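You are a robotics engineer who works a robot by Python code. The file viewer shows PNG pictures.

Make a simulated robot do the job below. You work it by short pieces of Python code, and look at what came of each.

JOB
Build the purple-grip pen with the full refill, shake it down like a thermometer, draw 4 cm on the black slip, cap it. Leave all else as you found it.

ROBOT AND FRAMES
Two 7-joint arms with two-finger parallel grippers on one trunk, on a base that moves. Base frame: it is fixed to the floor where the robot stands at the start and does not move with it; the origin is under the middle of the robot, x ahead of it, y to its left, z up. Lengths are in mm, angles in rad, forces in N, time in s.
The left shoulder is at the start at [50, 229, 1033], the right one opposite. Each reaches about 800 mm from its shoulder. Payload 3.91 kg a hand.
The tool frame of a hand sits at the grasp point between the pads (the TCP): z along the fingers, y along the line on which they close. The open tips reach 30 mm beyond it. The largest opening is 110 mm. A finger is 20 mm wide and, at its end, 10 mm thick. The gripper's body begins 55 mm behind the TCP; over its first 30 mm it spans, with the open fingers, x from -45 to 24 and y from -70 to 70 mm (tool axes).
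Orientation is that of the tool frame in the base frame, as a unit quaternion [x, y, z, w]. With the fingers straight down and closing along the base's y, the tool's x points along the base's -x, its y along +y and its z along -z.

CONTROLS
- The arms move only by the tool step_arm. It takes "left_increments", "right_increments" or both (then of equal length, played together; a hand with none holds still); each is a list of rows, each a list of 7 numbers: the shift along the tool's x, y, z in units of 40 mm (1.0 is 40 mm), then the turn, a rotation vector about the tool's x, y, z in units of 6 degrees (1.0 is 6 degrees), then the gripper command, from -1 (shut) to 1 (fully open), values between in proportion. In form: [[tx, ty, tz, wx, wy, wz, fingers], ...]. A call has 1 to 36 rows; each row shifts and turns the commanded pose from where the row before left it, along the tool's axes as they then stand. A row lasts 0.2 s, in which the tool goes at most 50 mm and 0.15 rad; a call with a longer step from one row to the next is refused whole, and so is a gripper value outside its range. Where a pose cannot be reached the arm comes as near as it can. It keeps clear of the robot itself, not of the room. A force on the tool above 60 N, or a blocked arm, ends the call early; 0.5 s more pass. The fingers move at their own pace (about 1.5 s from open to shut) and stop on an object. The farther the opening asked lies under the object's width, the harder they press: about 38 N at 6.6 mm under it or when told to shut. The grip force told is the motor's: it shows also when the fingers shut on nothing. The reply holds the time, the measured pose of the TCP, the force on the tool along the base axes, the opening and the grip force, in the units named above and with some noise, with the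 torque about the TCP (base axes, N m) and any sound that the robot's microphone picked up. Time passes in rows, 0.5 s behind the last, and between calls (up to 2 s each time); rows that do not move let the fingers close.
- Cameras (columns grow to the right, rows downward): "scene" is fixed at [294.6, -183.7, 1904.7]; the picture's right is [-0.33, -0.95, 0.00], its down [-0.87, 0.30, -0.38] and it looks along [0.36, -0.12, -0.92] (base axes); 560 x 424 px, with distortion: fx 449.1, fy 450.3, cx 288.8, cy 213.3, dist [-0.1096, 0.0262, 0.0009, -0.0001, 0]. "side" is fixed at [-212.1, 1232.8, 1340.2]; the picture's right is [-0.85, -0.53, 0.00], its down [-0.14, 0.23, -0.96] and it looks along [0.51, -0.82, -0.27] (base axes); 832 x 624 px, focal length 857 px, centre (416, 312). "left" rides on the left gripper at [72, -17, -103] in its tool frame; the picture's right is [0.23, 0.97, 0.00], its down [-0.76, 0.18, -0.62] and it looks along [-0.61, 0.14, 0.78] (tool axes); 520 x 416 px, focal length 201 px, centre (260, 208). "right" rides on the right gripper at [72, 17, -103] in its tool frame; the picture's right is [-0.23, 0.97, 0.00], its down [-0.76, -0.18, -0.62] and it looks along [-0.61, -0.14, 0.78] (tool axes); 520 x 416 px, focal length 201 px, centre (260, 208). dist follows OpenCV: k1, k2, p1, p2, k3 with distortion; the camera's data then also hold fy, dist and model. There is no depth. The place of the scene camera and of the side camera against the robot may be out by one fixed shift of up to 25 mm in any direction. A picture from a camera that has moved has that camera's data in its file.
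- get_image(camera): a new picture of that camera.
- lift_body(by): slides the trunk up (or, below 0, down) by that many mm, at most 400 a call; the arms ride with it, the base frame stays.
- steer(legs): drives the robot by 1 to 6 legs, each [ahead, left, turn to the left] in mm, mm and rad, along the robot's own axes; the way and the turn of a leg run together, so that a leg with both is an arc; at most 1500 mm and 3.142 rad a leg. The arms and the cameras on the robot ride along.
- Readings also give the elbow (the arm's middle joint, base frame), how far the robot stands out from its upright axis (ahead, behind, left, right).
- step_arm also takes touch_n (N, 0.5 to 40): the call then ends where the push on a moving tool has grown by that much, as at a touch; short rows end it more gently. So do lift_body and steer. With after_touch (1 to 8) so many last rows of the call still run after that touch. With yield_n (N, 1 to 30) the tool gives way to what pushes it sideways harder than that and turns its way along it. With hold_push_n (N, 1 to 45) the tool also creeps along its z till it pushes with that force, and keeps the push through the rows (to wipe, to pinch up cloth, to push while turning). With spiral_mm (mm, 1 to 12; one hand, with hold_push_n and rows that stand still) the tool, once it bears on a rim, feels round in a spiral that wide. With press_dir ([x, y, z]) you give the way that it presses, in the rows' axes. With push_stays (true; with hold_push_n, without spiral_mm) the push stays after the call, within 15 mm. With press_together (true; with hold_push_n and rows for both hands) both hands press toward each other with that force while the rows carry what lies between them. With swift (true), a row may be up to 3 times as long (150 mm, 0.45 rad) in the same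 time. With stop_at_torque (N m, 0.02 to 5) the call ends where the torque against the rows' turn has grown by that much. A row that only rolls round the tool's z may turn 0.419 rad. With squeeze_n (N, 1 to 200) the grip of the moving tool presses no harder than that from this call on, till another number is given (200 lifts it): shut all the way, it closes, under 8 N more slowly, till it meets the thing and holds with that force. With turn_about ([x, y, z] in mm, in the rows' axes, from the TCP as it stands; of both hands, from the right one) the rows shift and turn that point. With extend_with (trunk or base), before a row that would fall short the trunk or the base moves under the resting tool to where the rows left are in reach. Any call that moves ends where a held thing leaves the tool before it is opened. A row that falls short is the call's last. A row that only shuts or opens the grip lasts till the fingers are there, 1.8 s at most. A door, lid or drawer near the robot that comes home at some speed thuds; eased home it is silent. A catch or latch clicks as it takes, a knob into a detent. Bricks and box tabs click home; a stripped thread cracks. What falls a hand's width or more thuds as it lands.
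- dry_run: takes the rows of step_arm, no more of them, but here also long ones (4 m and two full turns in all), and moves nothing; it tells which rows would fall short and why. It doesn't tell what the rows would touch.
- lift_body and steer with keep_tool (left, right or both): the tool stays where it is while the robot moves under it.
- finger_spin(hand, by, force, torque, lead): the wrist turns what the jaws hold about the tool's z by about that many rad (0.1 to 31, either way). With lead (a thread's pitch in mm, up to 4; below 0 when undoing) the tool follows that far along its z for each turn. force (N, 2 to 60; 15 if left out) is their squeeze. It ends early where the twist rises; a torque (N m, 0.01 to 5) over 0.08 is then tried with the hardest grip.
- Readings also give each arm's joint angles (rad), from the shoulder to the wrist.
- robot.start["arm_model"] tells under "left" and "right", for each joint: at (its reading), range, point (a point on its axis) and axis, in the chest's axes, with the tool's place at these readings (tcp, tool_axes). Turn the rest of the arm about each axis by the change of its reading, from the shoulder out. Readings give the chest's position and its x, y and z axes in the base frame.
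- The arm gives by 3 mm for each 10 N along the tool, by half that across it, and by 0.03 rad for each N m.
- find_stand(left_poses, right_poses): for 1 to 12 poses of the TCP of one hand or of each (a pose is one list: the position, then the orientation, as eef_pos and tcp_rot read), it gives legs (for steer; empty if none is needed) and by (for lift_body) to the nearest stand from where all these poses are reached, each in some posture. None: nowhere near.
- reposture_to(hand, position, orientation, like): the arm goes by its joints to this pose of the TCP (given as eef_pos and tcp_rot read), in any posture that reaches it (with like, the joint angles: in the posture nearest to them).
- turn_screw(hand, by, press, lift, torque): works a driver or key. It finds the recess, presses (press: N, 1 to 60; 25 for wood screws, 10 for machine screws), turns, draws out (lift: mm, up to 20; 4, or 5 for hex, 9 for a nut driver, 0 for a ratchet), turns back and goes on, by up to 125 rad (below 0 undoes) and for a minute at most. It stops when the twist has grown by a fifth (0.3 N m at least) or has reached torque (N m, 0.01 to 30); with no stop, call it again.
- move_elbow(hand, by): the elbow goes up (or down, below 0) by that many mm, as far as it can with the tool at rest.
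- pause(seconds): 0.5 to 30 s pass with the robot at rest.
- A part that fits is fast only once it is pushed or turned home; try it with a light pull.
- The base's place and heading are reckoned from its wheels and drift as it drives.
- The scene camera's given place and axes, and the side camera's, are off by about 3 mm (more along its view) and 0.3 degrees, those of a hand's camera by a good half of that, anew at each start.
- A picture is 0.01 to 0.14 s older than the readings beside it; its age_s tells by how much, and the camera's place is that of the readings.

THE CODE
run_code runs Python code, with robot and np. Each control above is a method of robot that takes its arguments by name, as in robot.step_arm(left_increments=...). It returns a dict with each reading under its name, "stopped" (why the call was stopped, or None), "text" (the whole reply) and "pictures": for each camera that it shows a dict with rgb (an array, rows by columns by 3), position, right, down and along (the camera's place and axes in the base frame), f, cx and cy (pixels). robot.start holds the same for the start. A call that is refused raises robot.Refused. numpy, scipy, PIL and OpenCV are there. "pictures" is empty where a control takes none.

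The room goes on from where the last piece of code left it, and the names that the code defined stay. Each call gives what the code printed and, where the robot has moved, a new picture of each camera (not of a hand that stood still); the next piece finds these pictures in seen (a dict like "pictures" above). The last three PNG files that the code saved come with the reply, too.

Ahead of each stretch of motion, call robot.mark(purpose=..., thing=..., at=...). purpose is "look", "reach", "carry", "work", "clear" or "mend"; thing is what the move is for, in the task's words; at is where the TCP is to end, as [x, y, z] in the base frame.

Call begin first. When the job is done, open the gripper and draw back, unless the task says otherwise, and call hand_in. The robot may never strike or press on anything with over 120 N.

Request:
begin()

```text
The code runs in /workdir/runs/start0.
time_s: 0.0
left_eef_pos: [457.6, 266.5, 932.4]
left_tcp_rot: [-0.001, 1.0, 0.001, 0.0]
left_contact_force: [0.0, 0.0, 0.5]
left_wrist_torque: [0.02, -0.02, 0.01]
left_gripper_width: 110.1
left_grip_force: 0.2
left_joint angles: [1.339, 0.871, -0.972, 1.766, 1.497, -2.011, 0.834]
left_elbow: [258.8, 456.2, 996.2]
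right_eef_pos: [386.3, -152.7, 939.9]
right_tcp_rot: [0.0, 1.0, 0.002, 0.0]
right_contact_force: [-0.7, -1.0, -0.1]
right_wrist_torque: [-0.01, 0.01, -0.01]
right_gripper_width: 110.1
right_grip_force: 0.0
right_joint angles: [1.415, 0.688, -1.056, 2.019, -1.497, 1.995, -1.826]
right_elbow: [298.0, -411.2, 1003.3]
trunk travel left (down, up): [-253.0, 250.0]
robot x, y, heading: [0.8, 3.6, -0.0]
stands out: [505.0, 295.0, 529.0, 482.0]
chest position: [0.9, -0.7, 1032.7]
chest axes: [[1.0, 0.0, 0.0], [0.0, 1.0, 0.0], [0.0, 0.0, 1.0]]
at 0 s; pictures: scene, right, left, side
```

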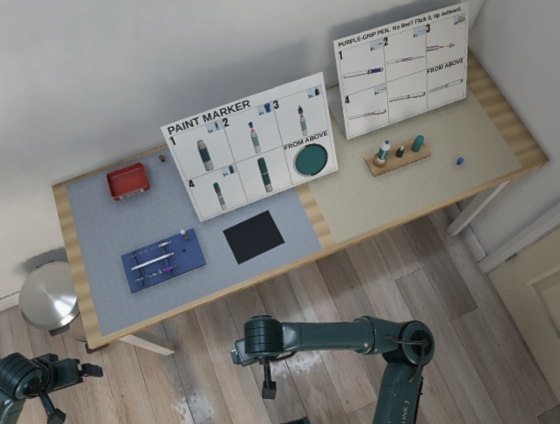

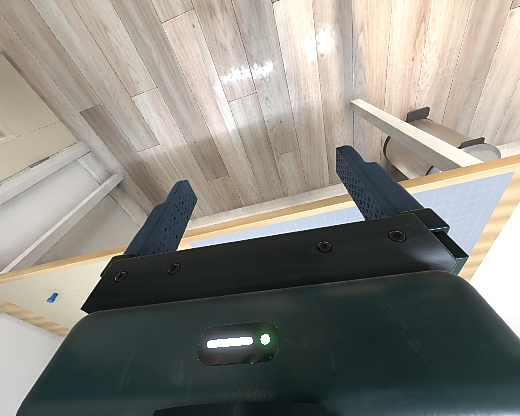

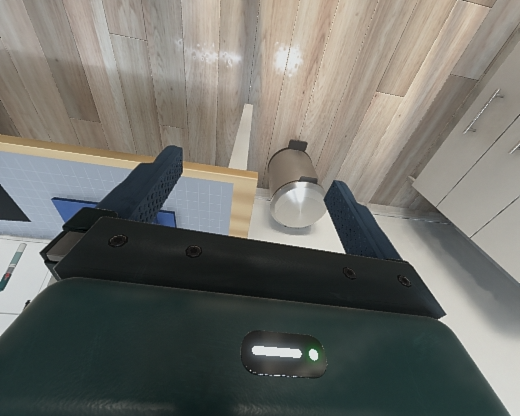

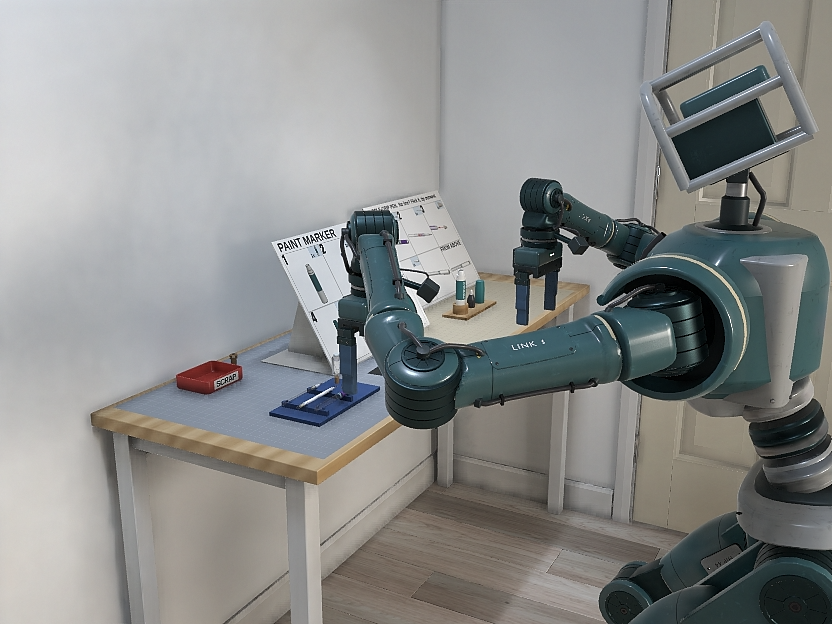

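```python
from PIL import Image
import cv2
print(robot.start.keys())
P=robot.start['pictures']
for k,v in P.items():
    print(k,{a:(b if a!='rgb' else b.shape) for a,b in v.items()})
print(robot.start['arm_model'])
def crop(pic,box,s,name):
    rgb=pic['rgb'] if isinstance(pic,dict) else pic
    im=Image.fromarray(np.asarray(rgb).astype(np.uint8)).crop(box)
    im=im.resize((int(im.width*s),int(im.height*s)),Image.BICUBIC); im.save(name)
crop(P['scene'],(320,0,480,150),7,'a.png')
crop(P['scene'],(110,200,300,310),7,'b.png')
crop(P['side'],(250,340,410,440),7,'c.png')
```

```text
dict_keys(['stopped', 'text', 'time_s', 'left_eef_pos', 'left_tcp_rot', 'left_contact_force', 'left_wrist_torque', 'left_gripper_width', 'left_grip_force', 'left_joint angles', 'left_elbow', 'right_eef_pos', 'right_tcp_rot', 'right_contact_force', 'right_wrist_torque', 'right_gripper_width', 'right_grip_force', 'right_joint angles', 'right_elbow', 'trunk travel left (down, up)', 'robot x, y, heading', 'stands out', 'chest position', 'chest axes', 'pictures', 'arm_model'])
scene {'position': array([ 294.6, -183.7, 1904.7]), 'right': array([-0.3253, -0.9456,  0.    ]), 'down': array([-0.8746,  0.3008, -0.3803]), 'along': array([ 0.3597, -0.1237, -0.9248]), 'f': 449.1, 'cx': 288.8, 'cy': 213.3, 'fy': 450.3, 'dist': array([-1.096e-01,  2.620e-02,  9.000e-04, -1.000e-04,  0.000e+00]), 'model': 'radial', 'age_s': 0.051, 'rgb': (424, 560, 3)}
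right {'position': array([ 313.6, -135.4, 1041.9]), 'right': array([0.2277, 0.9737, 0.0029]), 'down': array([ 0.7617, -0.1801,  0.6225]), 'along': array([ 0.6066, -0.1395, -0.7827]), 'f': 200.8, 'cx': 260.0, 'cy': 208.0, 'age_s': 0.029, 'rgb': (416, 520, 3)}
left {'position': array([ 385.2,  249.9, 1033. ]), 'right': array([-2.270e-01,  9.739e-01,  1.000e-04]), 'down': array([0.7626, 0.1776, 0.6219]), 'along': array([ 0.6057,  0.1413, -0.783 ]), 'f': 200.8, 'cx': 260.0, 'cy': 208.0, 'age_s': 0.036, 'rgb': (416, 520, 3)}
side {'position': array([-212.1, 1232.8, 1340.2]), 'right': array([-0.8508, -0.5255,  0.    ]), 'down': array([-0.1397,  0.2262, -0.964 ]), 'along': array([ 0.5066, -0.8202, -0.2658]), 'f': 857.2, 'cx': 416.0, 'cy': 312.0, 'age_s': 0.035, 'rgb': (624, 832, 3)}
{'left': {'at': [1.33954, 0.8704, -0.97162, 1.7654, 1.49697, -2.0101, 0.83374], 'range': [[-1.15192, 2.96706], [-0.40143, 2.56563], [-2.56563, 2.56563], [0.03491, 2.51327], [-2.86234, 2.86234], [-2.00713, 2.00713], [-3.00197, 3.00197]], 'point': [[50.0, 164.6, 0.0], [50.0, 229.0, 0.0], [108.3, 300.1, -13.7], [259.4, 455.4, -37.7], [333.0, 404.0, 1.8], [457.1, 267.3, 88.5], [457.1, 267.3, 33.5]], 'axis': [[0.0, -1.0, 0.0], [0.2292, 0.0, 0.9734], [-0.6274, -0.7645, 0.1478], [0.2304, -0.3636, -0.9026], [-0.6084, 0.6701, -0.4252], [-0.7404, -0.6722, 0.0001], [0.0001, 0.0, 1.0]], 'slides': [False, False, False, False, False, False, False], 'tcp': [457.1, 267.3, -101.5], 'tool_axes': [[-1.0, -0.0001, 0.0001], [-0.0001, 1.0, 0.0], [-0.0001, 0.0, -1.0]]}, 'right': {'at': [1.41581, 0.68801, -1.0554, 2.019, -1.49749, 1.99561, -1.82596], 'range': [[-1.15192, 2.96706], [-0.40143, 2.56563], [-2.56563, 2.56563], [0.03491, 2.51327], [-2.86234, 2.86234], [-2.00713, 2.00713], [-3.00197, 3.00197]], 'point': [[50.0, -164.6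, 0.0], [50.0, -229.0, 0.0], [121.0, -288.1, -11.1], [299.1, -412.4, -28.9], [340.3, -333.4, 12.1], [387.1, -153.7, 96.5], [387.2, -153.6, 41.5]], 'axis': [[0.0, -1.0, 0.0], [-0.1543, 0.0, -0.988], [0.7633, -0.635, -0.1192], [-0.175, -0.3808, 0.908], [0.2298, 0.8809, 0.4137], [-0.9676, 0.2524, 0.0], [0.0004, 0.0017, -1.0]], 'slides': [False, False, False, False, False, False, False], 'tcp': [387.2, -153.4, -93.5], 'tool_axes': [[-1.0, -0.0001, -0.0004], [-0.0001, 1.0, 0.0017], [0.0004, 0.0017, -1.0]]}}
at 0 s; pictures: a.png, b.png, c.png
```

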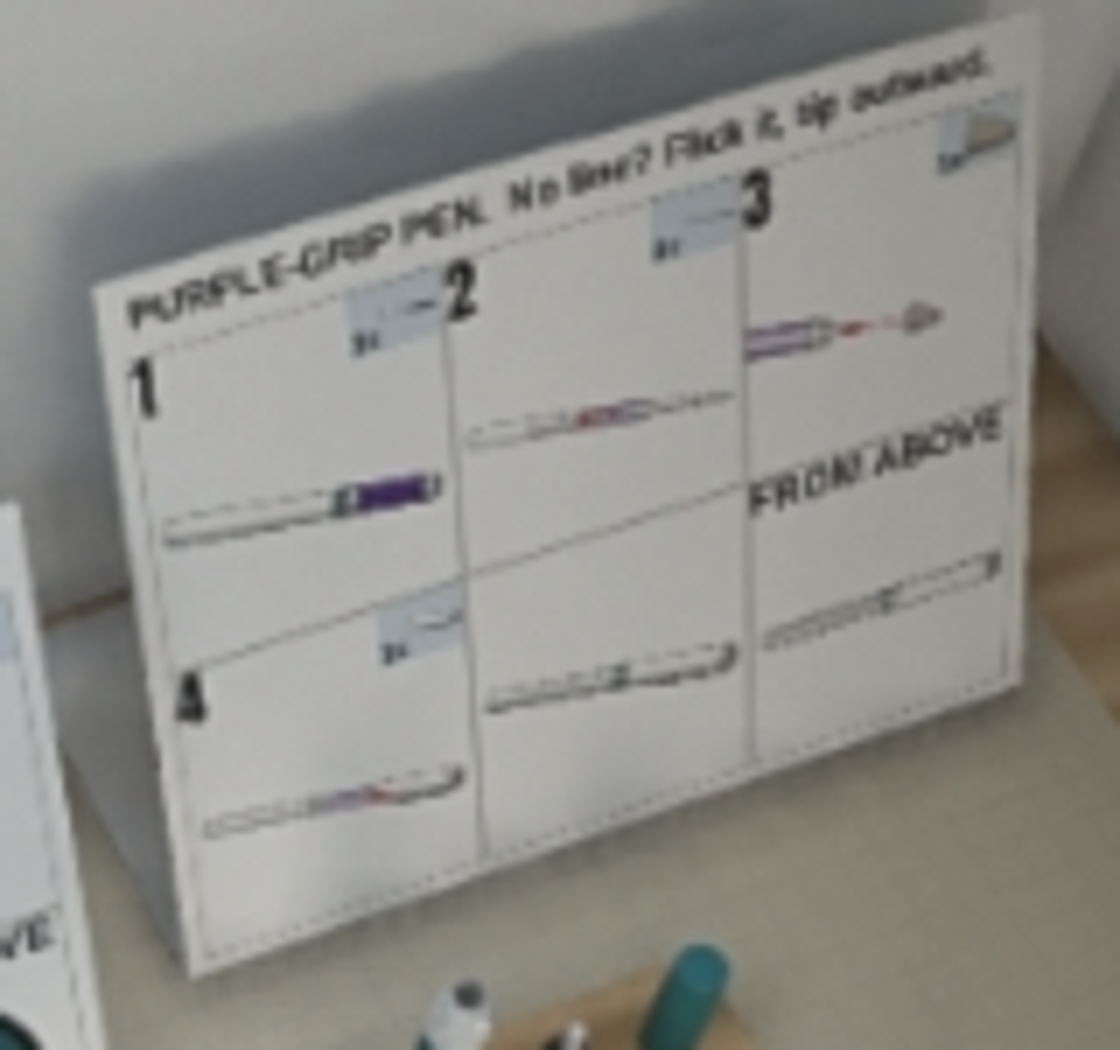

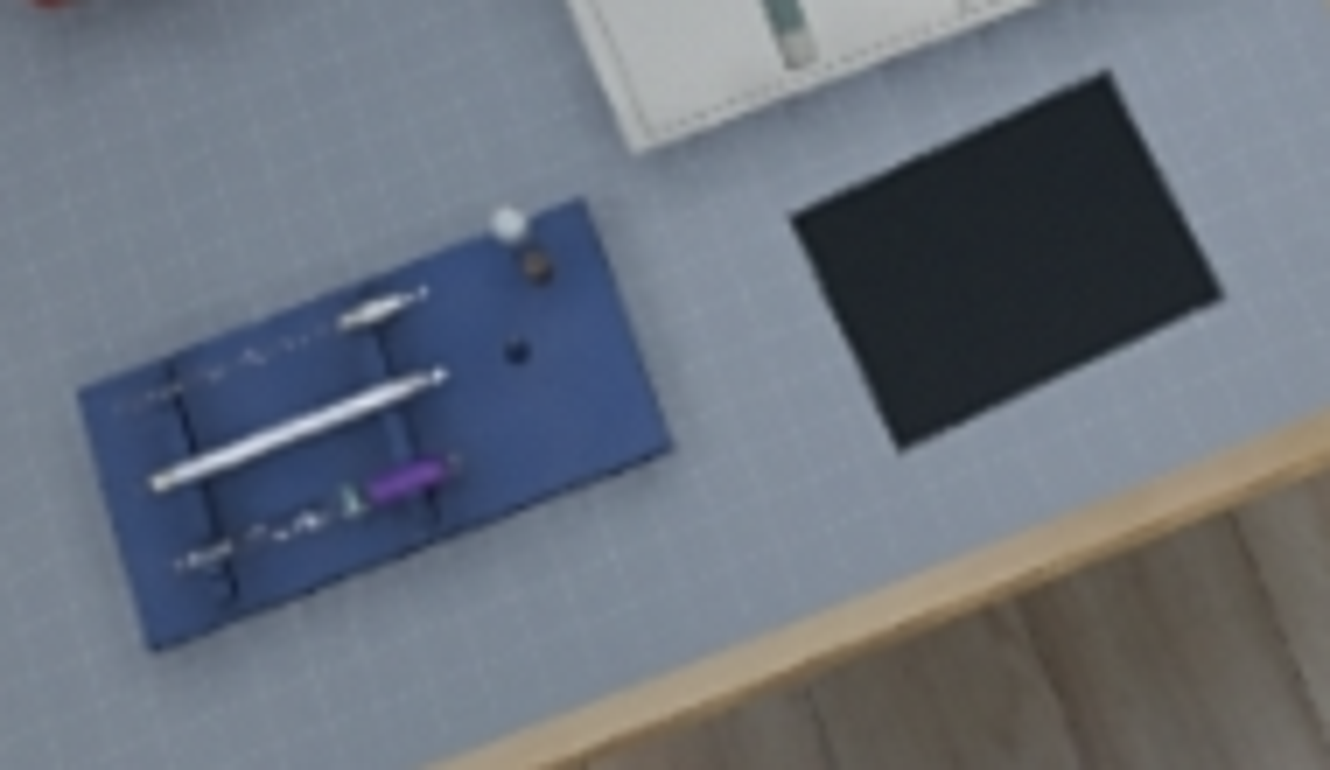

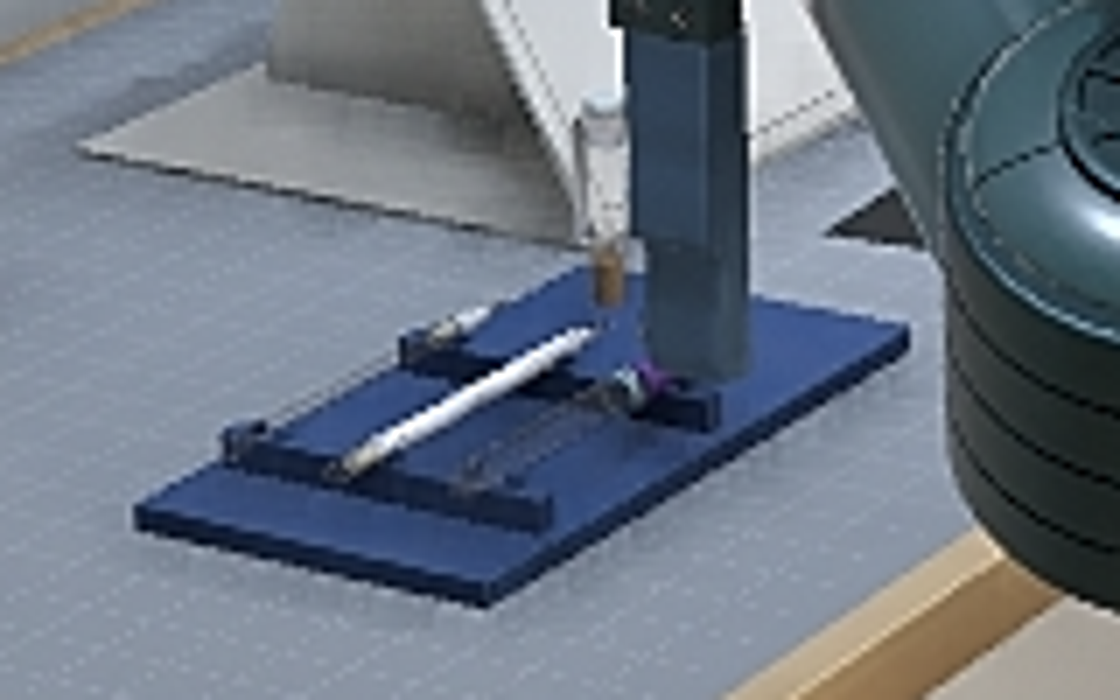

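```python
def avg(cam,n=8):
    acc=[]
    for i in range(n):
        r=robot.get_image(camera=cam)
        p=r['pictures'][cam]; acc.append(p['rgb'].astype(float))
    p=dict(p); p['rgb']=np.clip(np.mean(acc,0),0,255); return p
S0=avg('scene',10); D0=avg('side',10)
crop(S0,(95,140,195,215),11,'a.png')
crop(D0,(160,335,270,410),10,'b.png')
crop(D0,(350,180,520,330),7,'c.png')
```

```text
at 0 s; pictures: a.png, b.png, c.png
```

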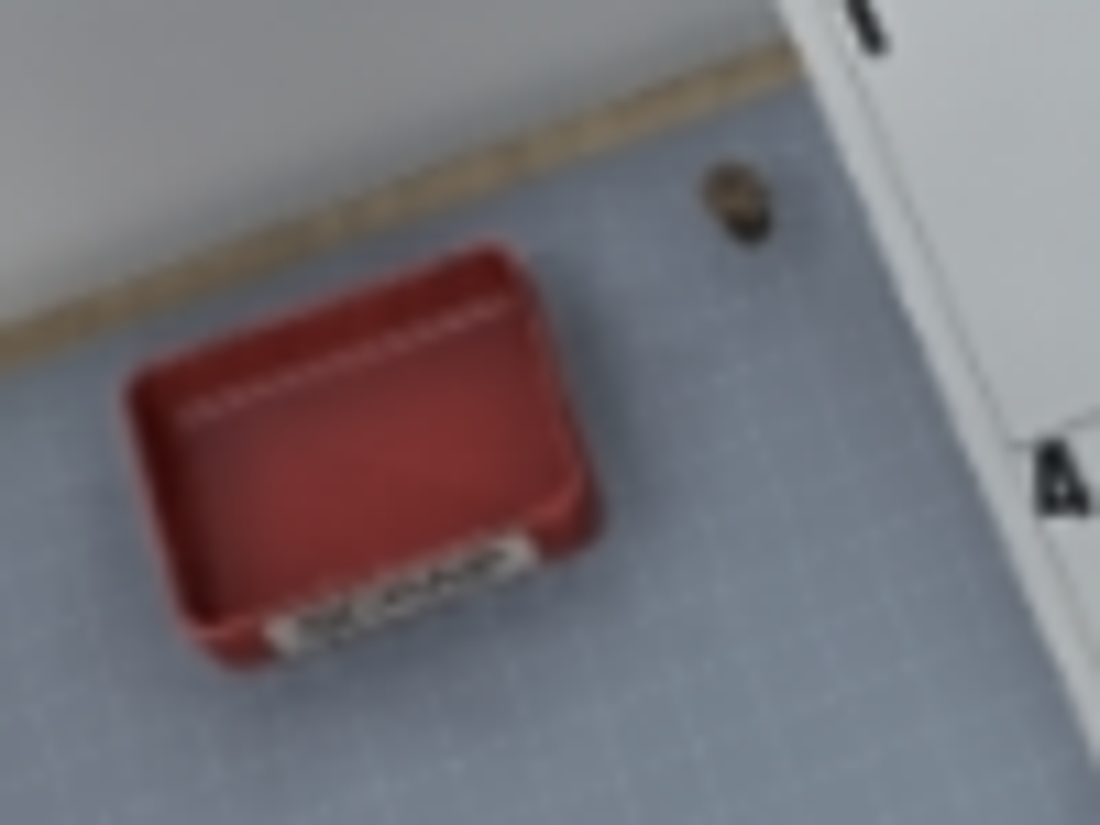

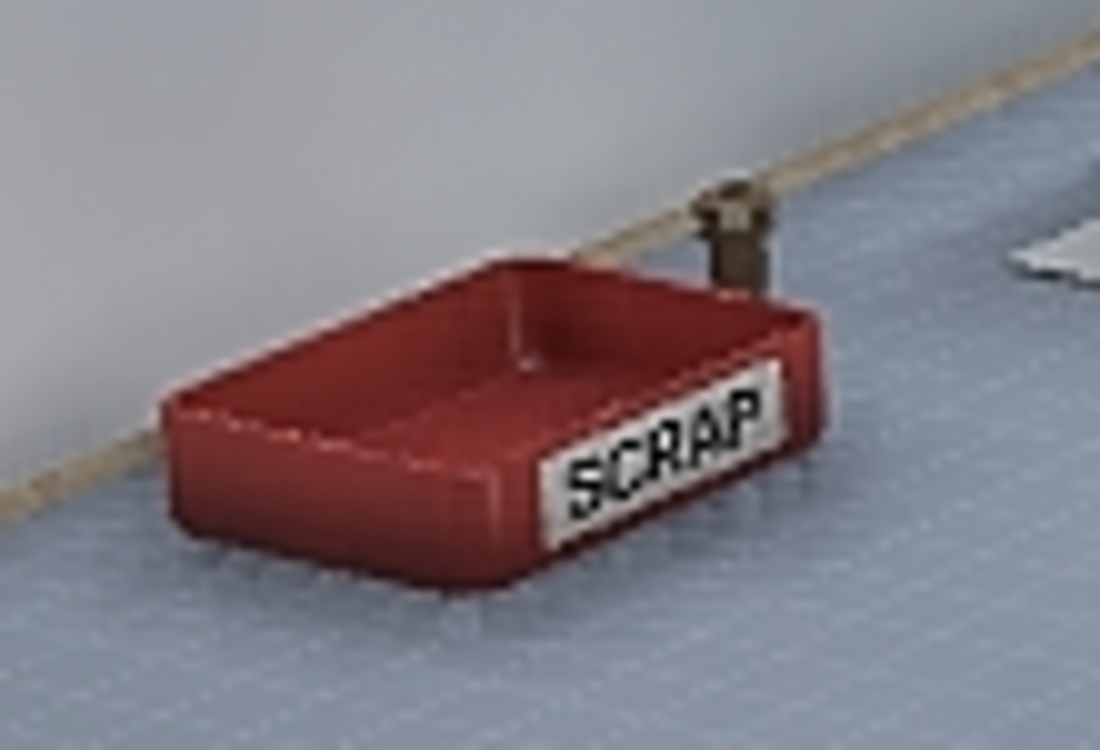

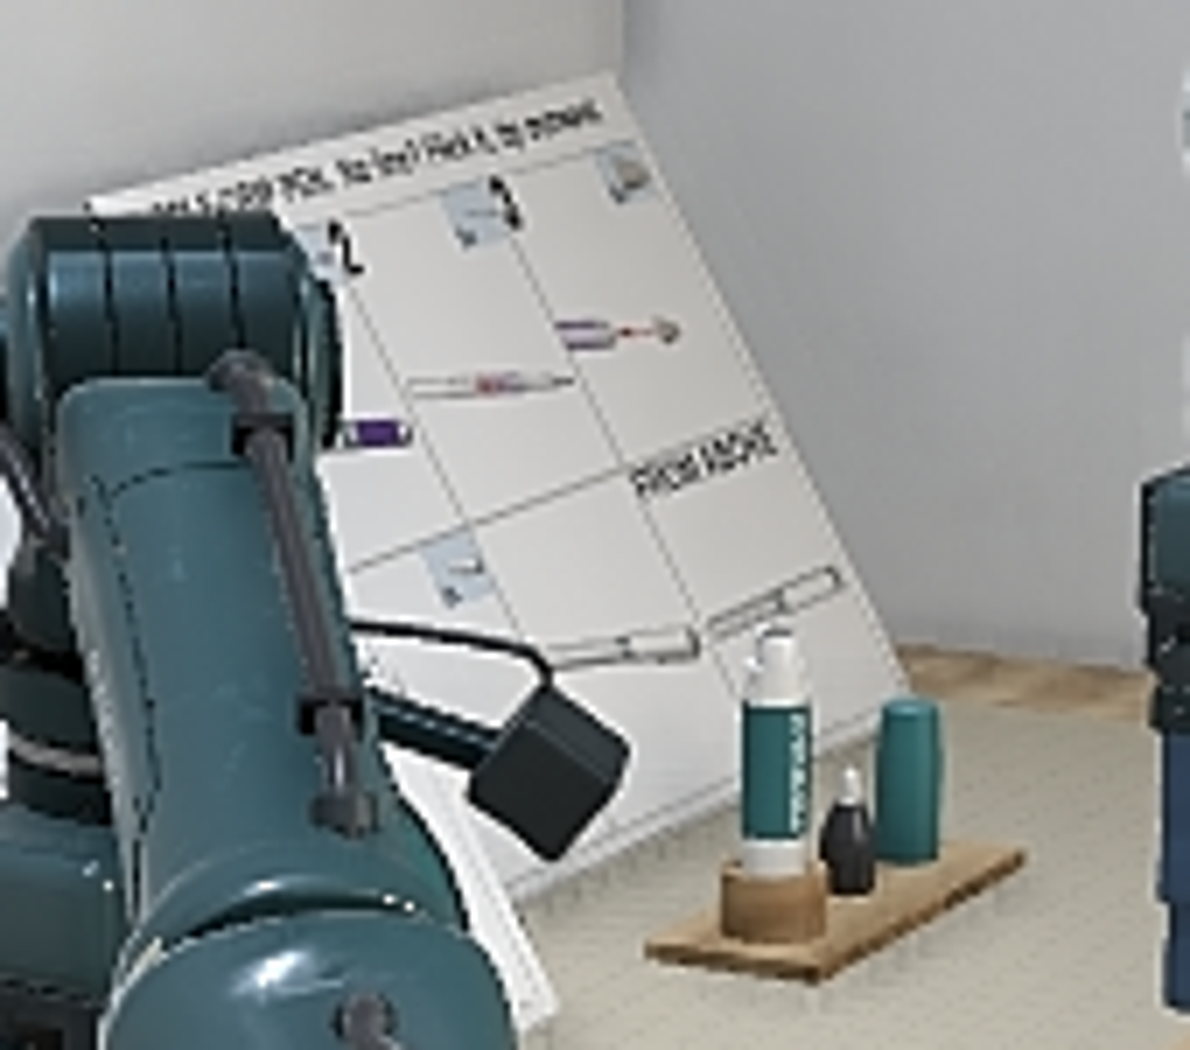

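```python
from scipy.spatial.transform import Rotation as Rot
np.set_printoptions(precision=2,suppress=True,linewidth=160)
def ray(p,u,v):
    if 'dist' in p:
        K=np.array([[p['f'],0,p['cx']],[0,p.get('fy',p['f']),p['cy']],[0,0,1]])
        x,y=cv2.undistortPoints(np.array([[[u,v]]],float),K,np.array(p['dist'],float))[0,0]
    else:
        x=(u-p['cx'])/p['f']; y=(v-p['cy'])/p['f']
    d=x*np.array(p['right'])+y*np.array(p['down'])+np.array(p['along'])
    return np.array(p['position'],float),d/np.linalg.norm(d)
def proj(p,X):
    X=np.atleast_2d(X)-p['position']
    c=np.stack([X@p['right'],X@p['down'],X@p['along']],1)
    x=c[:,0]/c[:,2]; y=c[:,1]/c[:,2]
    if 'dist' in p:
        k1,k2,p1,p2,k3=p['dist']; r2=x*x+y*y
        f=1+k1*r2+k2*r2*r2+k3*r2**3
        x,y=x*f+2*p1*x*y+p2*(r2+2*x*x), y*f+p1*(r2+2*y*y)+2*p2*x*y
    return np.squeeze(np.stack([p['f']*x+p['cx'],p.get('fy',p['f'])*y+p['cy']],1))
def tri(*obs):
    A=np.zeros((3,3));b=np.zeros(3);R=[]
    for p,u,v in obs:
        o,d=ray(p,u,v);M=np.eye(3)-np.outer(d,d);A+=M;b+=M@o;R.append((o,M))
    X=np.linalg.solve(A,b)
    return X,[round(float(np.linalg.norm(M@(X-o))),1) for o,M in R]
def onz(p,u,v,z):
    o,d=ray(p,u,v); return o+d*(z-o[2])/d[2]
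s=lambda u,v:(S0,110+u/7,200+v/7)
d=lambda u,v:(D0,250+u/7,340+v/7)
print('tray far left',tri(s(80,390),d(135,505)))
print('tray near left',tri(s(152,648),d(487,583)))
print('tray near right',tri(s(672,445),d(908,325)))
print('cap top',tri(s(508,222),d(603,100)))
print('peg base',tri(s(540,272),d(608,303)))
print('full refill rear',tri(s(153,486),d(340,472)))
print('full refill tip',tri(s(445,374),d(592,330)))
print('green',tri(s(350,500),d(628,385)))
print('table near-left',tri((S0,88,343),(D0,319,472)))
print('table far-left',tri((S0,52,186),(D0,91,413)))
print('table near-right',tri((S0,550,160),(D0,589,285)))
crop(S0,(115,220,215,300),12,'a.png')
crop(D0,(260,345,390,435),10,'b.png')
crop(S0,(325,0,475,145),8,'c.png')
```

```text
tray far left (array([777.27, 134.23, 749.01]), [2.7, 2.7])
tray near left (array([667.85, 127.42, 749.29]), [2.2, 2.2])
tray near right (array([680.87, -80.99, 749.97]), [2.2, 2.2])
cap top (array([763.16, -50.46, 810.75]), [1.9, 1.9])
peg base (array([764.03, -50.45, 750.28]), [1.3, 1.3])
full refill rear (array([726.23, 111.65, 761.04]), [3.3, 3.3])
full refill tip (array([733.33,  -5.77, 761.48]), [3.3, 3.3])
green (array([691.57,  37.66, 768.95]), [0.7, 0.7])
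table near-left (array([571.12, 264.14, 739.75]), [4.8, 4.8])
table far-left (array([1061.32,  298.29,  742.56]), [3.5, 3.5])
table near-right (array([  655.83, -1157.8 ,   737.28]), [1.0, 1.0])
at 0 s; pictures: a.png, b.png, c.png
```

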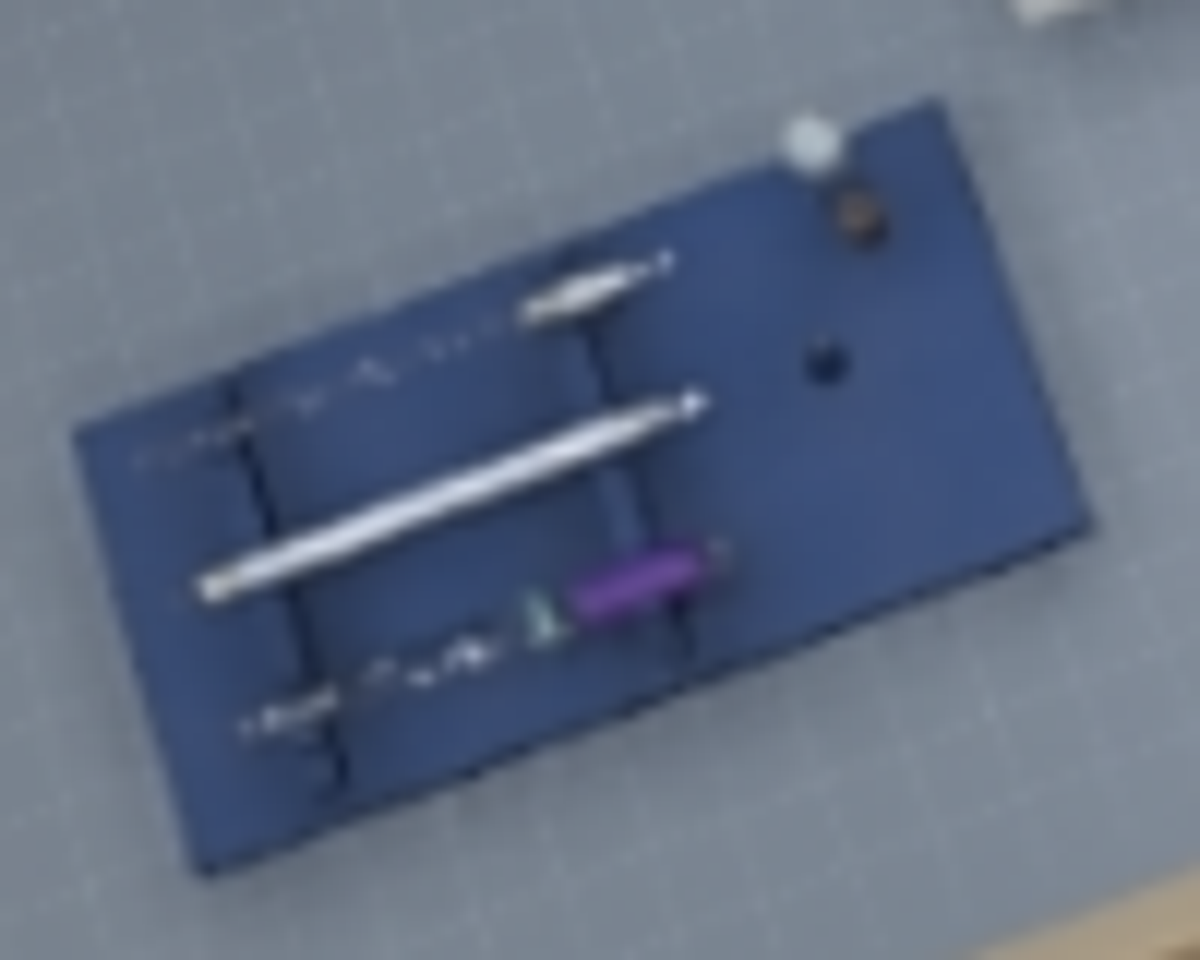

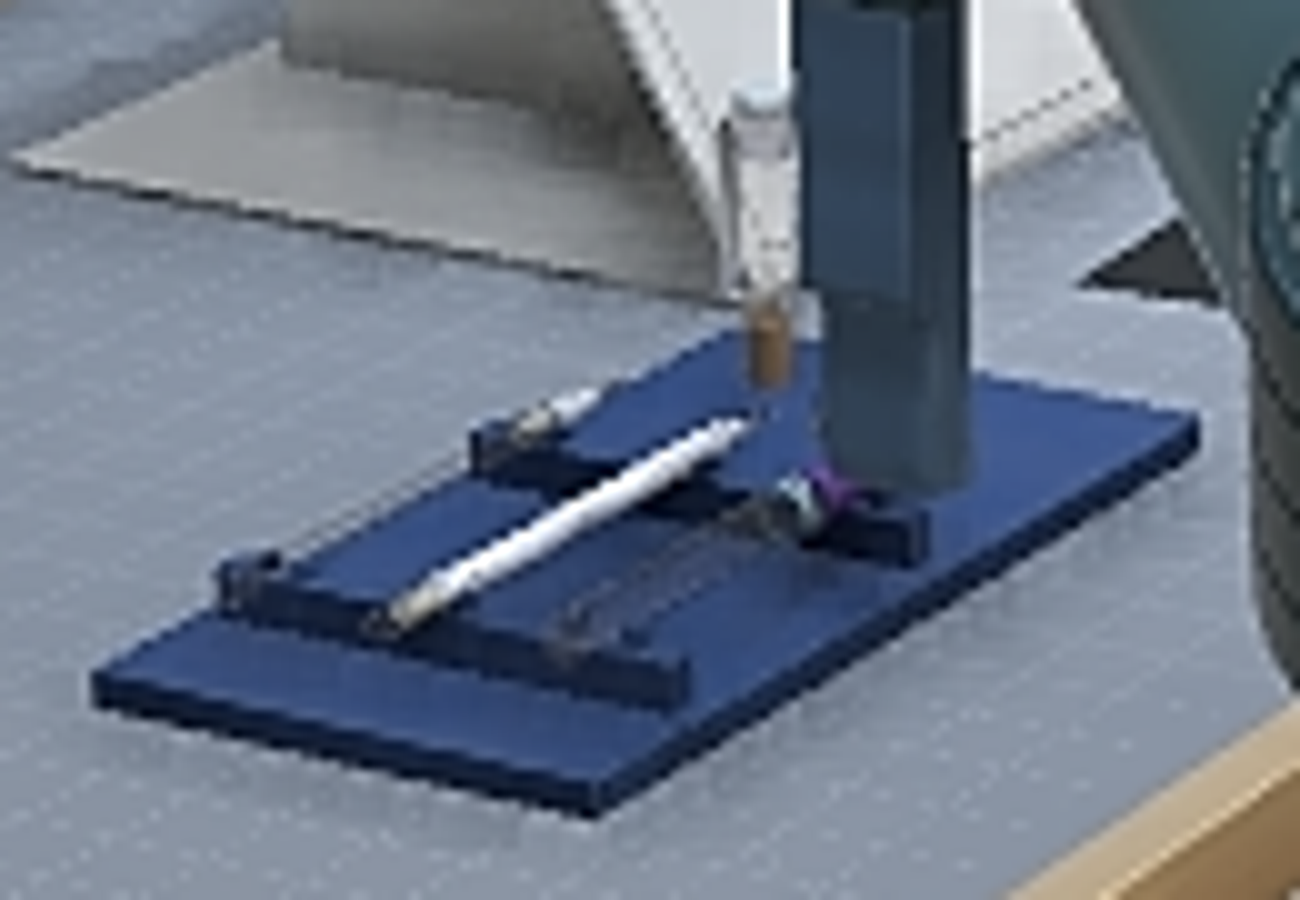

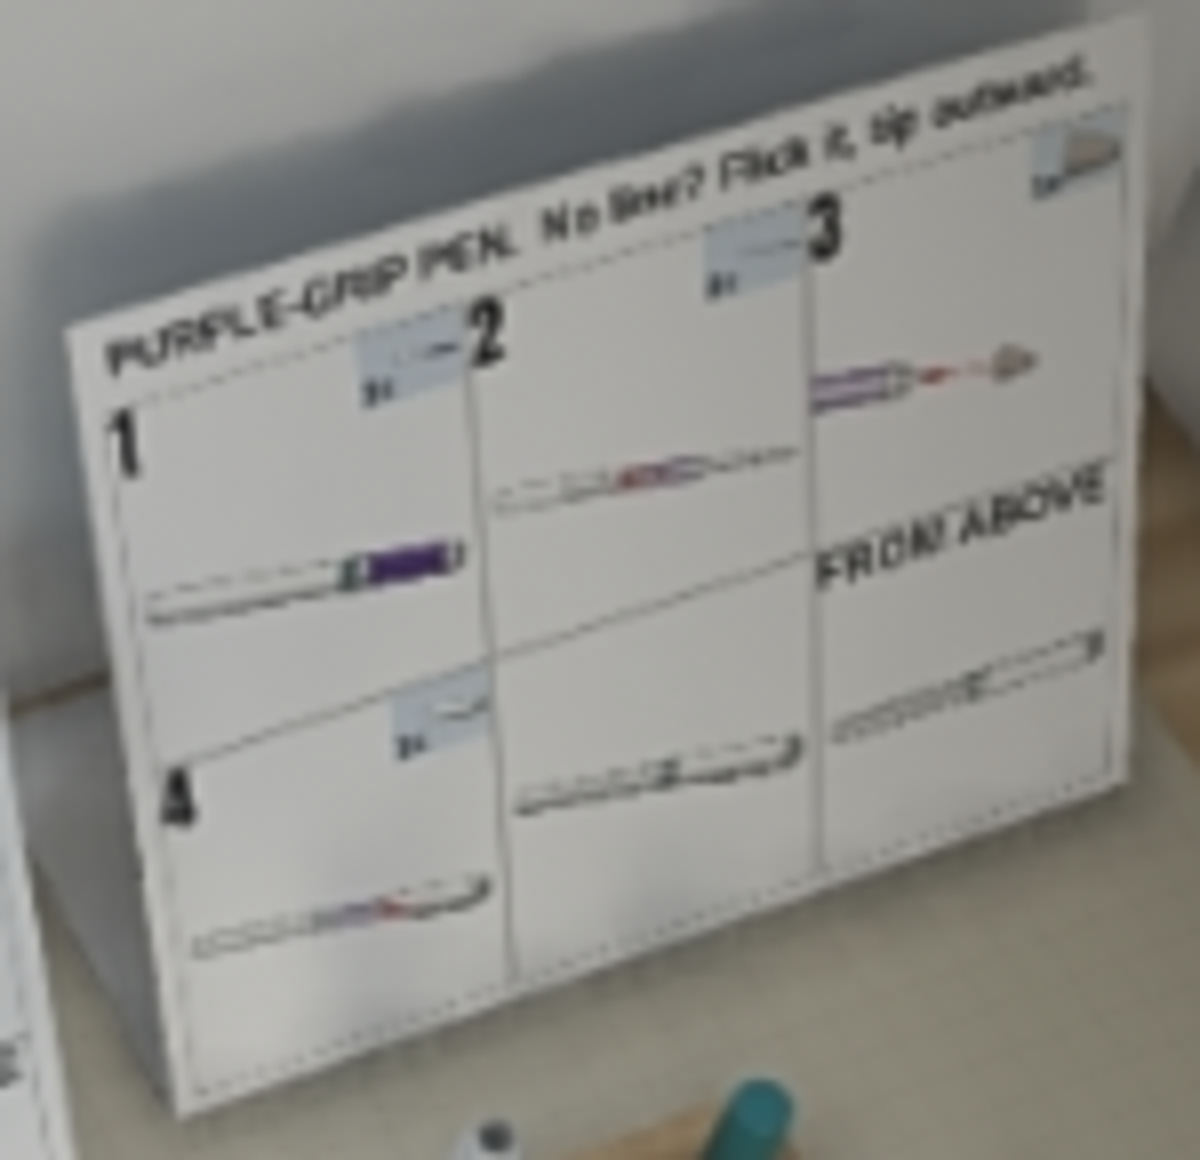

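```python
L0=avg('left',6); R0=avg('right',6)
crop(L0,(30,150,270,260),5,'a.png')
crop(D0,(490,230,590,340),9,'b.png')
for nm,X in dict(nl=[667.85,127.42,749.29],nr=[680.87,-80.99,749.97],tab=[571.12,264.14,739.75]).items(): print(nm,(proj(L0,X)-[30,150])*5)
for sy in(-1,1):
    X=np.array([386.3,-152.7+sy*60,909.9]); print('right tip',(proj(D0,X)-[490,230])*9)
    X=np.array([457.6,266.5+sy*60,902.4]); print('left tip',(proj(D0,X)-[260,345])*10, proj(S0,X))
s2=lambda u,v,z:onz(S0,115+u/12-.5,220+v/12-.5,z)
print('cone',s2(826,364,755),'barrel',s2(240,728,762),s2(730,550,762),'refill',s2(200,590,761),s2(708,400,761))
print('rails',s2(232,385,758),s2(345,780,758),s2(575,260,758),s2(685,645,758))
print('slip',[onz(S0,110+u/7-.5,200+v/7-.5,742) for u,v in[(790,215),(1108,70),(1224,297),(902,453)]])
print('board1',[tri(a,b) for a,b in [((S0,161,126),(D0,271,242))]],onz(S0,200,222,742),onz(S0,340,169,742))
print('board2',tri((S0,467,2),(D0,437,190)),onz(S0,347,139,742),onz(S0,466,97,742))
```

```text
nl [660.14 336.34]
nr [ 45.43 263.61]
tab [1067.27  178.99]
right tip [539.46 758.41]
left tip [1358.75  306.47] [ 93.48 378.63]
right tip [294.99 898.91]
left tip [891.39 552.78] [ 40.81 395.56]
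cone [733.89 -34.1  755.  ] barrel [691.87 108.82 762.  ] [696.38  -4.24 762.  ] refill [725.81 111.19 761.  ] [732.   -7.6 761. ]
rails [771.48  95.27 758.  ] [674.39  89.95 758.  ] [775.18  14.02 758.  ] [679.95  11.07 758.  ]
slip [array([ 758.92, -149.21,  742.  ]), array([ 776.93, -287.13,  742.  ]), array([ 671.1 , -300.36,  742.  ]), array([ 651.62, -163.43,  742.  ])]
board1 [(array([ 953.69,  -88.71, 1010.12]), [0.8, 0.8])] [802.7  -96.52 742.  ] [ 830.3  -526.34  742.  ]
board2 (array([1085.24, -986.11, 1010.59]), [0.6, 0.6]) [ 918.54 -584.15  742.  ] [  943.52 -1010.61   742.  ]
at 0 s; pictures: a.png, b.png
```

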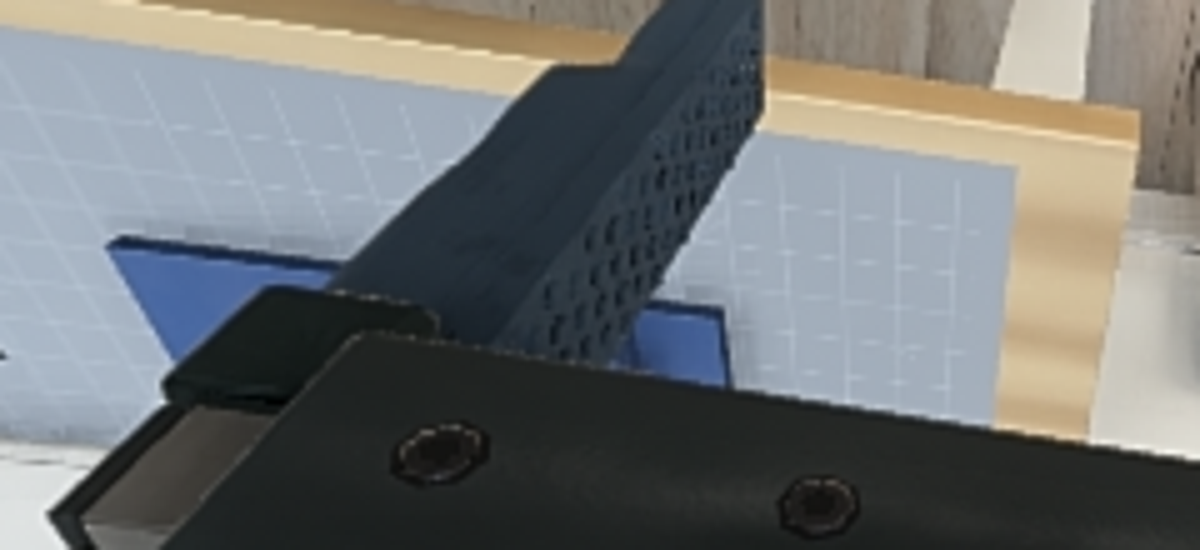

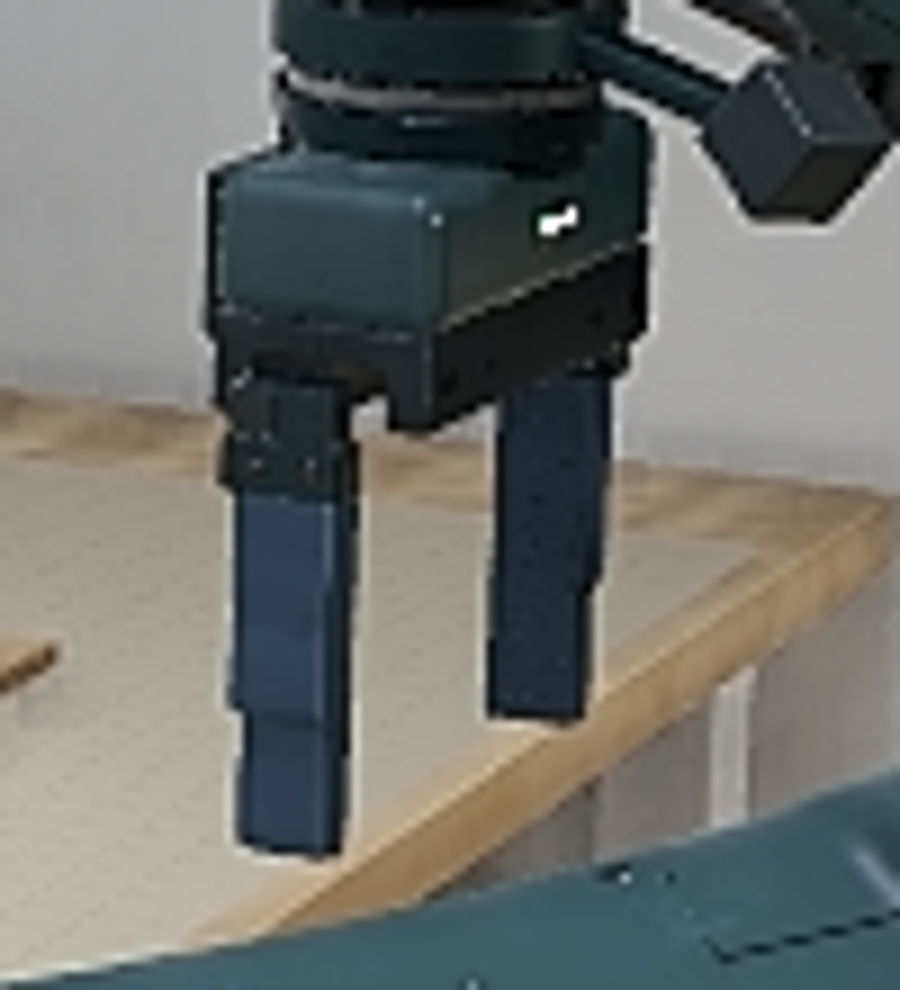

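```python
from scipy.optimize import least_squares
def res(t):
    r=[]
    for X,uv in [([667.85,127.42,749.29],(722,314)),([680.87,-80.99,749.97],(106,247)),([571.12,264.14,739.75],(1138,146))]:
        r+=list(proj(L0,np.array(X)+t)-(np.array(uv)/5+[30,150]))
    for X,uv in [([386.3,-212.7,909.9],(535,718)),([386.3,-92.7,909.9],(292,850))]:
        r+=list(proj(D0,np.array(X)-t)-(np.array(uv)/9+[490,230]))
    r+=list(proj(D0,np.array([457.6,326.5,902.4])-t)-(np.array((897,485))/10+[260,345]))
    return np.array(r)
o=least_squares(res,[0,0,0]); SH=o.x; print(SH,o.fun)
AM=robot.start['arm_model']
def fk(h,q):
    m=AM[h]; R=np.eye(3); t=np.zeros(3); pts=[]
    for i in range(7):
        a=np.array(m['axis'][i]); a/=np.linalg.norm(a); p=np.array(m['point'][i])
        pts.append(R@p+t)
        Ri=Rot.from_rotvec(a*(q[i]-m['at'][i])).as_matrix()
        t=t+R@(p-Ri@p); R=R@Ri
    return R@np.array(m['tcp'])+t, R@np.array(m['tool_axes']).T, np.array(pts)
def ik(h,p,R,chest,q0,w=2.0):
    rg=np.array(AM[h]['range']); q0=np.clip(q0,rg[:,0]+1e-3,rg[:,1]-1e-3)
    def f(q):
        P,RR,_=fk(h,q)
        return np.r_[P+chest-p,200*Rot.from_matrix(RR@R.T).as_rotvec(),w*(q-q0)]
    o=least_squares(f,q0,bounds=(rg[:,0],rg[:,1]))
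    return o.x,np.linalg.norm(o.fun[:6])
def frame(z,x):
    z=np.array(z,float);z/=np.linalg.norm(z);x=np.array(x,float);x-=z*(x@z);x/=np.linalg.norm(x)
    return np.stack([x,np.cross(z,x),z],1)
def az(a,e=0):
    a,e=np.radians([a,e]);return np.array([np.cos(a)*np.cos(e),np.sin(a)*np.cos(e),np.sin(e)])
def sim(h,poses,chest,q0,n=8):
    p0,R0_,_=fk(h,q0); p0=p0+chest; q=np.array(q0)
    for nm,p,R in poses:
        p=np.array(p,float); rv=Rot.from_matrix(R@R0_.T).as_rotvec(); em=0
        for k in range(1,n+1):
            q,e=ik(h,p0+(p-p0)*k/n,Rot.from_rotvec(rv*k/n).as_matrix()@R0_,chest,q); em=max(em,e)
        print(h,nm,q,'err %.1f max %.1f'%(e,em),'elbow',(fk(h,q)[2][3]+chest).round())
        p0,R0_=p,R
    return q
DN=[0,0,-1];UP=[0,0,1]
chest=np.array([220,0,1090])
LP=[('barrel',[682,75,780],frame(DN,az(-87))),('hold',[640,50,880],frame(az(-60),UP)),('draw',[690,-160,820],frame(az(-60,-30),DN)),('hold',[640,50,880],frame(az(-60),UP))]
LP=[LP[0],LP[1],('mid',[660,0,880],frame(DN,az(-60))),LP[2],('mid',[660,0,880],frame(DN,az(-60))),LP[3]]
sim('left',LP,chest,AM['left']['at'])
RP=[('refill',[718,55,780],frame(DN,az(93))),('ins',[640,15,1030],frame(az(60),DN)),('ins2',[640,15,960],frame(az(60),DN)),('cone',[722,-15,780],frame(DN,az(120))),('coneon',[650,30,1000],frame(DN,az(180))),('cap',[752,-30,810],frame(DN,az(180))),('capon',[650,30,1030],frame(DN,az(180)))]
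sim('right',RP,chest,AM['right']['at'])
```

```text
[-13.01  21.78  -2.14] [-0.18  0.57 -0.25 -0.95 -0.07  2.05 -1.27 -0.18 -1.12  0.22  1.01 -1.12]
left barrel [ 0.97  0.37 -1.13  1.59  1.01 -1.74  2.67] err 0.0 max 0.0 elbow [518. 324. 929.]
left hold [ 0.07  0.57 -0.48  2.07  1.59 -0.45  2.15] err 0.0 max 0.0 elbow [305. 388. 825.]
left mid [ 0.93  0.08 -0.84  1.57  0.84 -2.01  3.  ] err 41.8 max 41.8 elbow [527. 238. 916.]
left draw [ 1.48  0.12 -2.04  1.6   0.12 -0.43  1.57] err 0.0 max 0.0 elbow [ 578.  248. 1053.]
left mid [ 0.93  0.08 -0.84  1.57  0.84 -2.01  3.  ] err 41.8 max 41.8 elbow [527. 238. 916.]
left hold [-0.09  0.07 -0.09  2.07  1.34 -0.99  2.06] err 0.0 max 22.0 elbow [263. 248. 780.]
right refill [ 1.16 -0.04 -1.32  1.08 -2.06  1.6  -0.57] err 0.0 max 0.0 elbow [ 555. -198.  971.]
right ins [ 0.55  0.51 -0.68  2.28 -2.37  0.64 -3.  ] err 0.1 max 21.2 elbow [ 428. -371.  863.]
right ins2 [ 0.48  0.62 -0.84  2.19 -2.46  0.37 -3.  ] err 0.0 max 0.0 elbow [ 403. -397.  865.]
right cone [ 1.07  0.15 -1.19  1.27 -2.14  1.68 -1.1 ] err 0.0 max 14.0 elbow [ 545. -257.  948.]
right coneon [ 1.46  0.08 -1.12  1.52 -1.71  2.01 -1.76] err 0.0 max 0.0 elbow [ 580. -235. 1066.]
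right cap [ 1.23  0.17 -1.3   1.18 -1.96  1.62 -2.19] err 0.0 max 0.0 elbow [ 563. -263.  992.]
right capon [ 1.56  0.08 -1.13  1.48 -1.63  2.01 -1.75] err 0.0 max 0.0 elbow [ 581. -234. 1094.]
at 0 s; pictures: none, as the robot has not moved
```

```python
def fixcam(p):
    p=dict(p); p['position']=np.array(p['position'])+SH; return p
chest=np.array([220,50,1093])
LP=[('barrel',[682,80,780],frame(DN,az(-87))),('hold',[640,150,860],frame(az(-70),UP)),('mid',[620,150,1000],frame(az(-50),az(-140))),('sh',[620,150,1150],frame(az(-40),DN)),('sh2',[620,150,920],frame(az(-40),DN)),('draw',[700,-190,820],frame(az(-60,-25),DN)),('mid',[640,0,880],frame(az(-65),az(-155))),('hold',[640,100,860],frame(az(-70),UP))]
sim('left',LP,chest,AM['left']['at'])
RP=[('refill',[718,55,780],frame(DN,az(93))),('ins',[630,120,1020],frame(az(25),DN)),('ins2',[630,120,940],frame(az(25),DN)),('cone',[722,-15,780],frame(DN,az(180))),('coneon',[647,130,990],frame(DN,az(200))),('cap',[752,-30,810],frame(DN,az(180))),('capon',[647,80,1010],frame(DN,az(200)))]
sim('right',RP,chest,AM['right']['at'])
pq=lambda p,R:list(map(float,p))+list(map(float,Rot.from_matrix(R).as_quat()))
r=robot.find_stand(left_poses=[pq(p,R) for _,p,R in LP],right_poses=[pq(p,R) for _,p,R in RP]); print(r['text'])
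```

```text
left barrel [ 0.98  0.24 -1.16  1.5   0.98 -1.74  2.71] err 0.0 max 0.0 elbow [529. 336. 930.]
left hold [ 0.02  0.52 -0.25  1.9   1.93 -0.86  1.81] err 0.0 max 0.0 elbow [294. 429. 822.]
left mid [ 0.05  0.63 -0.21  2.44  1.01 -0.62  1.39] err 0.0 max 0.0 elbow [301. 458. 841.]
left sh [ 0.95  0.96 -0.58  2.51  0.73 -0.87  0.81] err 12.2 max 13.3 elbow [432. 526. 997.]
left sh2 [ 0.03  0.88 -0.62  2.37 -0.32 -0.31  1.01] err 0.0 max 18.9 elbow [293. 510. 886.]
left draw [ 0.94 -0.05 -1.41  1.31  0.41 -0.5   0.56] err 0.0 max 0.0 elbow [521. 245. 913.]
left mid [ 0.49  0.56 -1.04  1.95  1.13 -0.13  1.15] err 0.0 max 0.0 elbow [407. 430. 859.]
left hold [ 0.3   0.76 -0.77  1.92  2.3  -0.43  1.58] err 0.0 max 0.1 elbow [354. 482. 873.]
right refill [ 1.13  0.12 -1.29  1.24 -2.06  1.62 -0.58] err 0.0 max 0.0 elbow [ 553. -196.  965.]
right ins [ 2.33 -0.24 -2.33  2.26 -2.86  1.57 -0.45] err 0.1 max 0.1 elbow [ 497.  -93. 1287.]
right ins2 [ 2.12 -0.4  -2.46  2.15 -2.86  1.68 -0.36] err 9.9 max 9.9 elbow [ 517.  -46. 1227.]
right cone [ 1.77  0.16 -2.32  1.38 -1.16  0.93 -2.14] err 0.0 max 0.1 elbow [ 575. -213. 1142.]
right coneon [ 2.11 -0.06 -1.97  1.38 -0.94  1.31 -2.24] err 0.0 max 0.0 elbow [ 538. -143. 1245.]
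right cap [ 1.79  0.19 -2.27  1.28 -1.12  1.03 -2.25] err 0.0 max 0.0 elbow [ 573. -222. 1147.]
right capon [ 2.17  0.09 -1.98  1.52 -0.93  1.32 -2.27] err 0.0 max 0.0 elbow [ 530. -190. 1263.]
legs: [[300.0, -75.0, 0.0], [0.0, 0.0, 0.262]]
by: 0.0
at 0 s; pictures: scene, side
```

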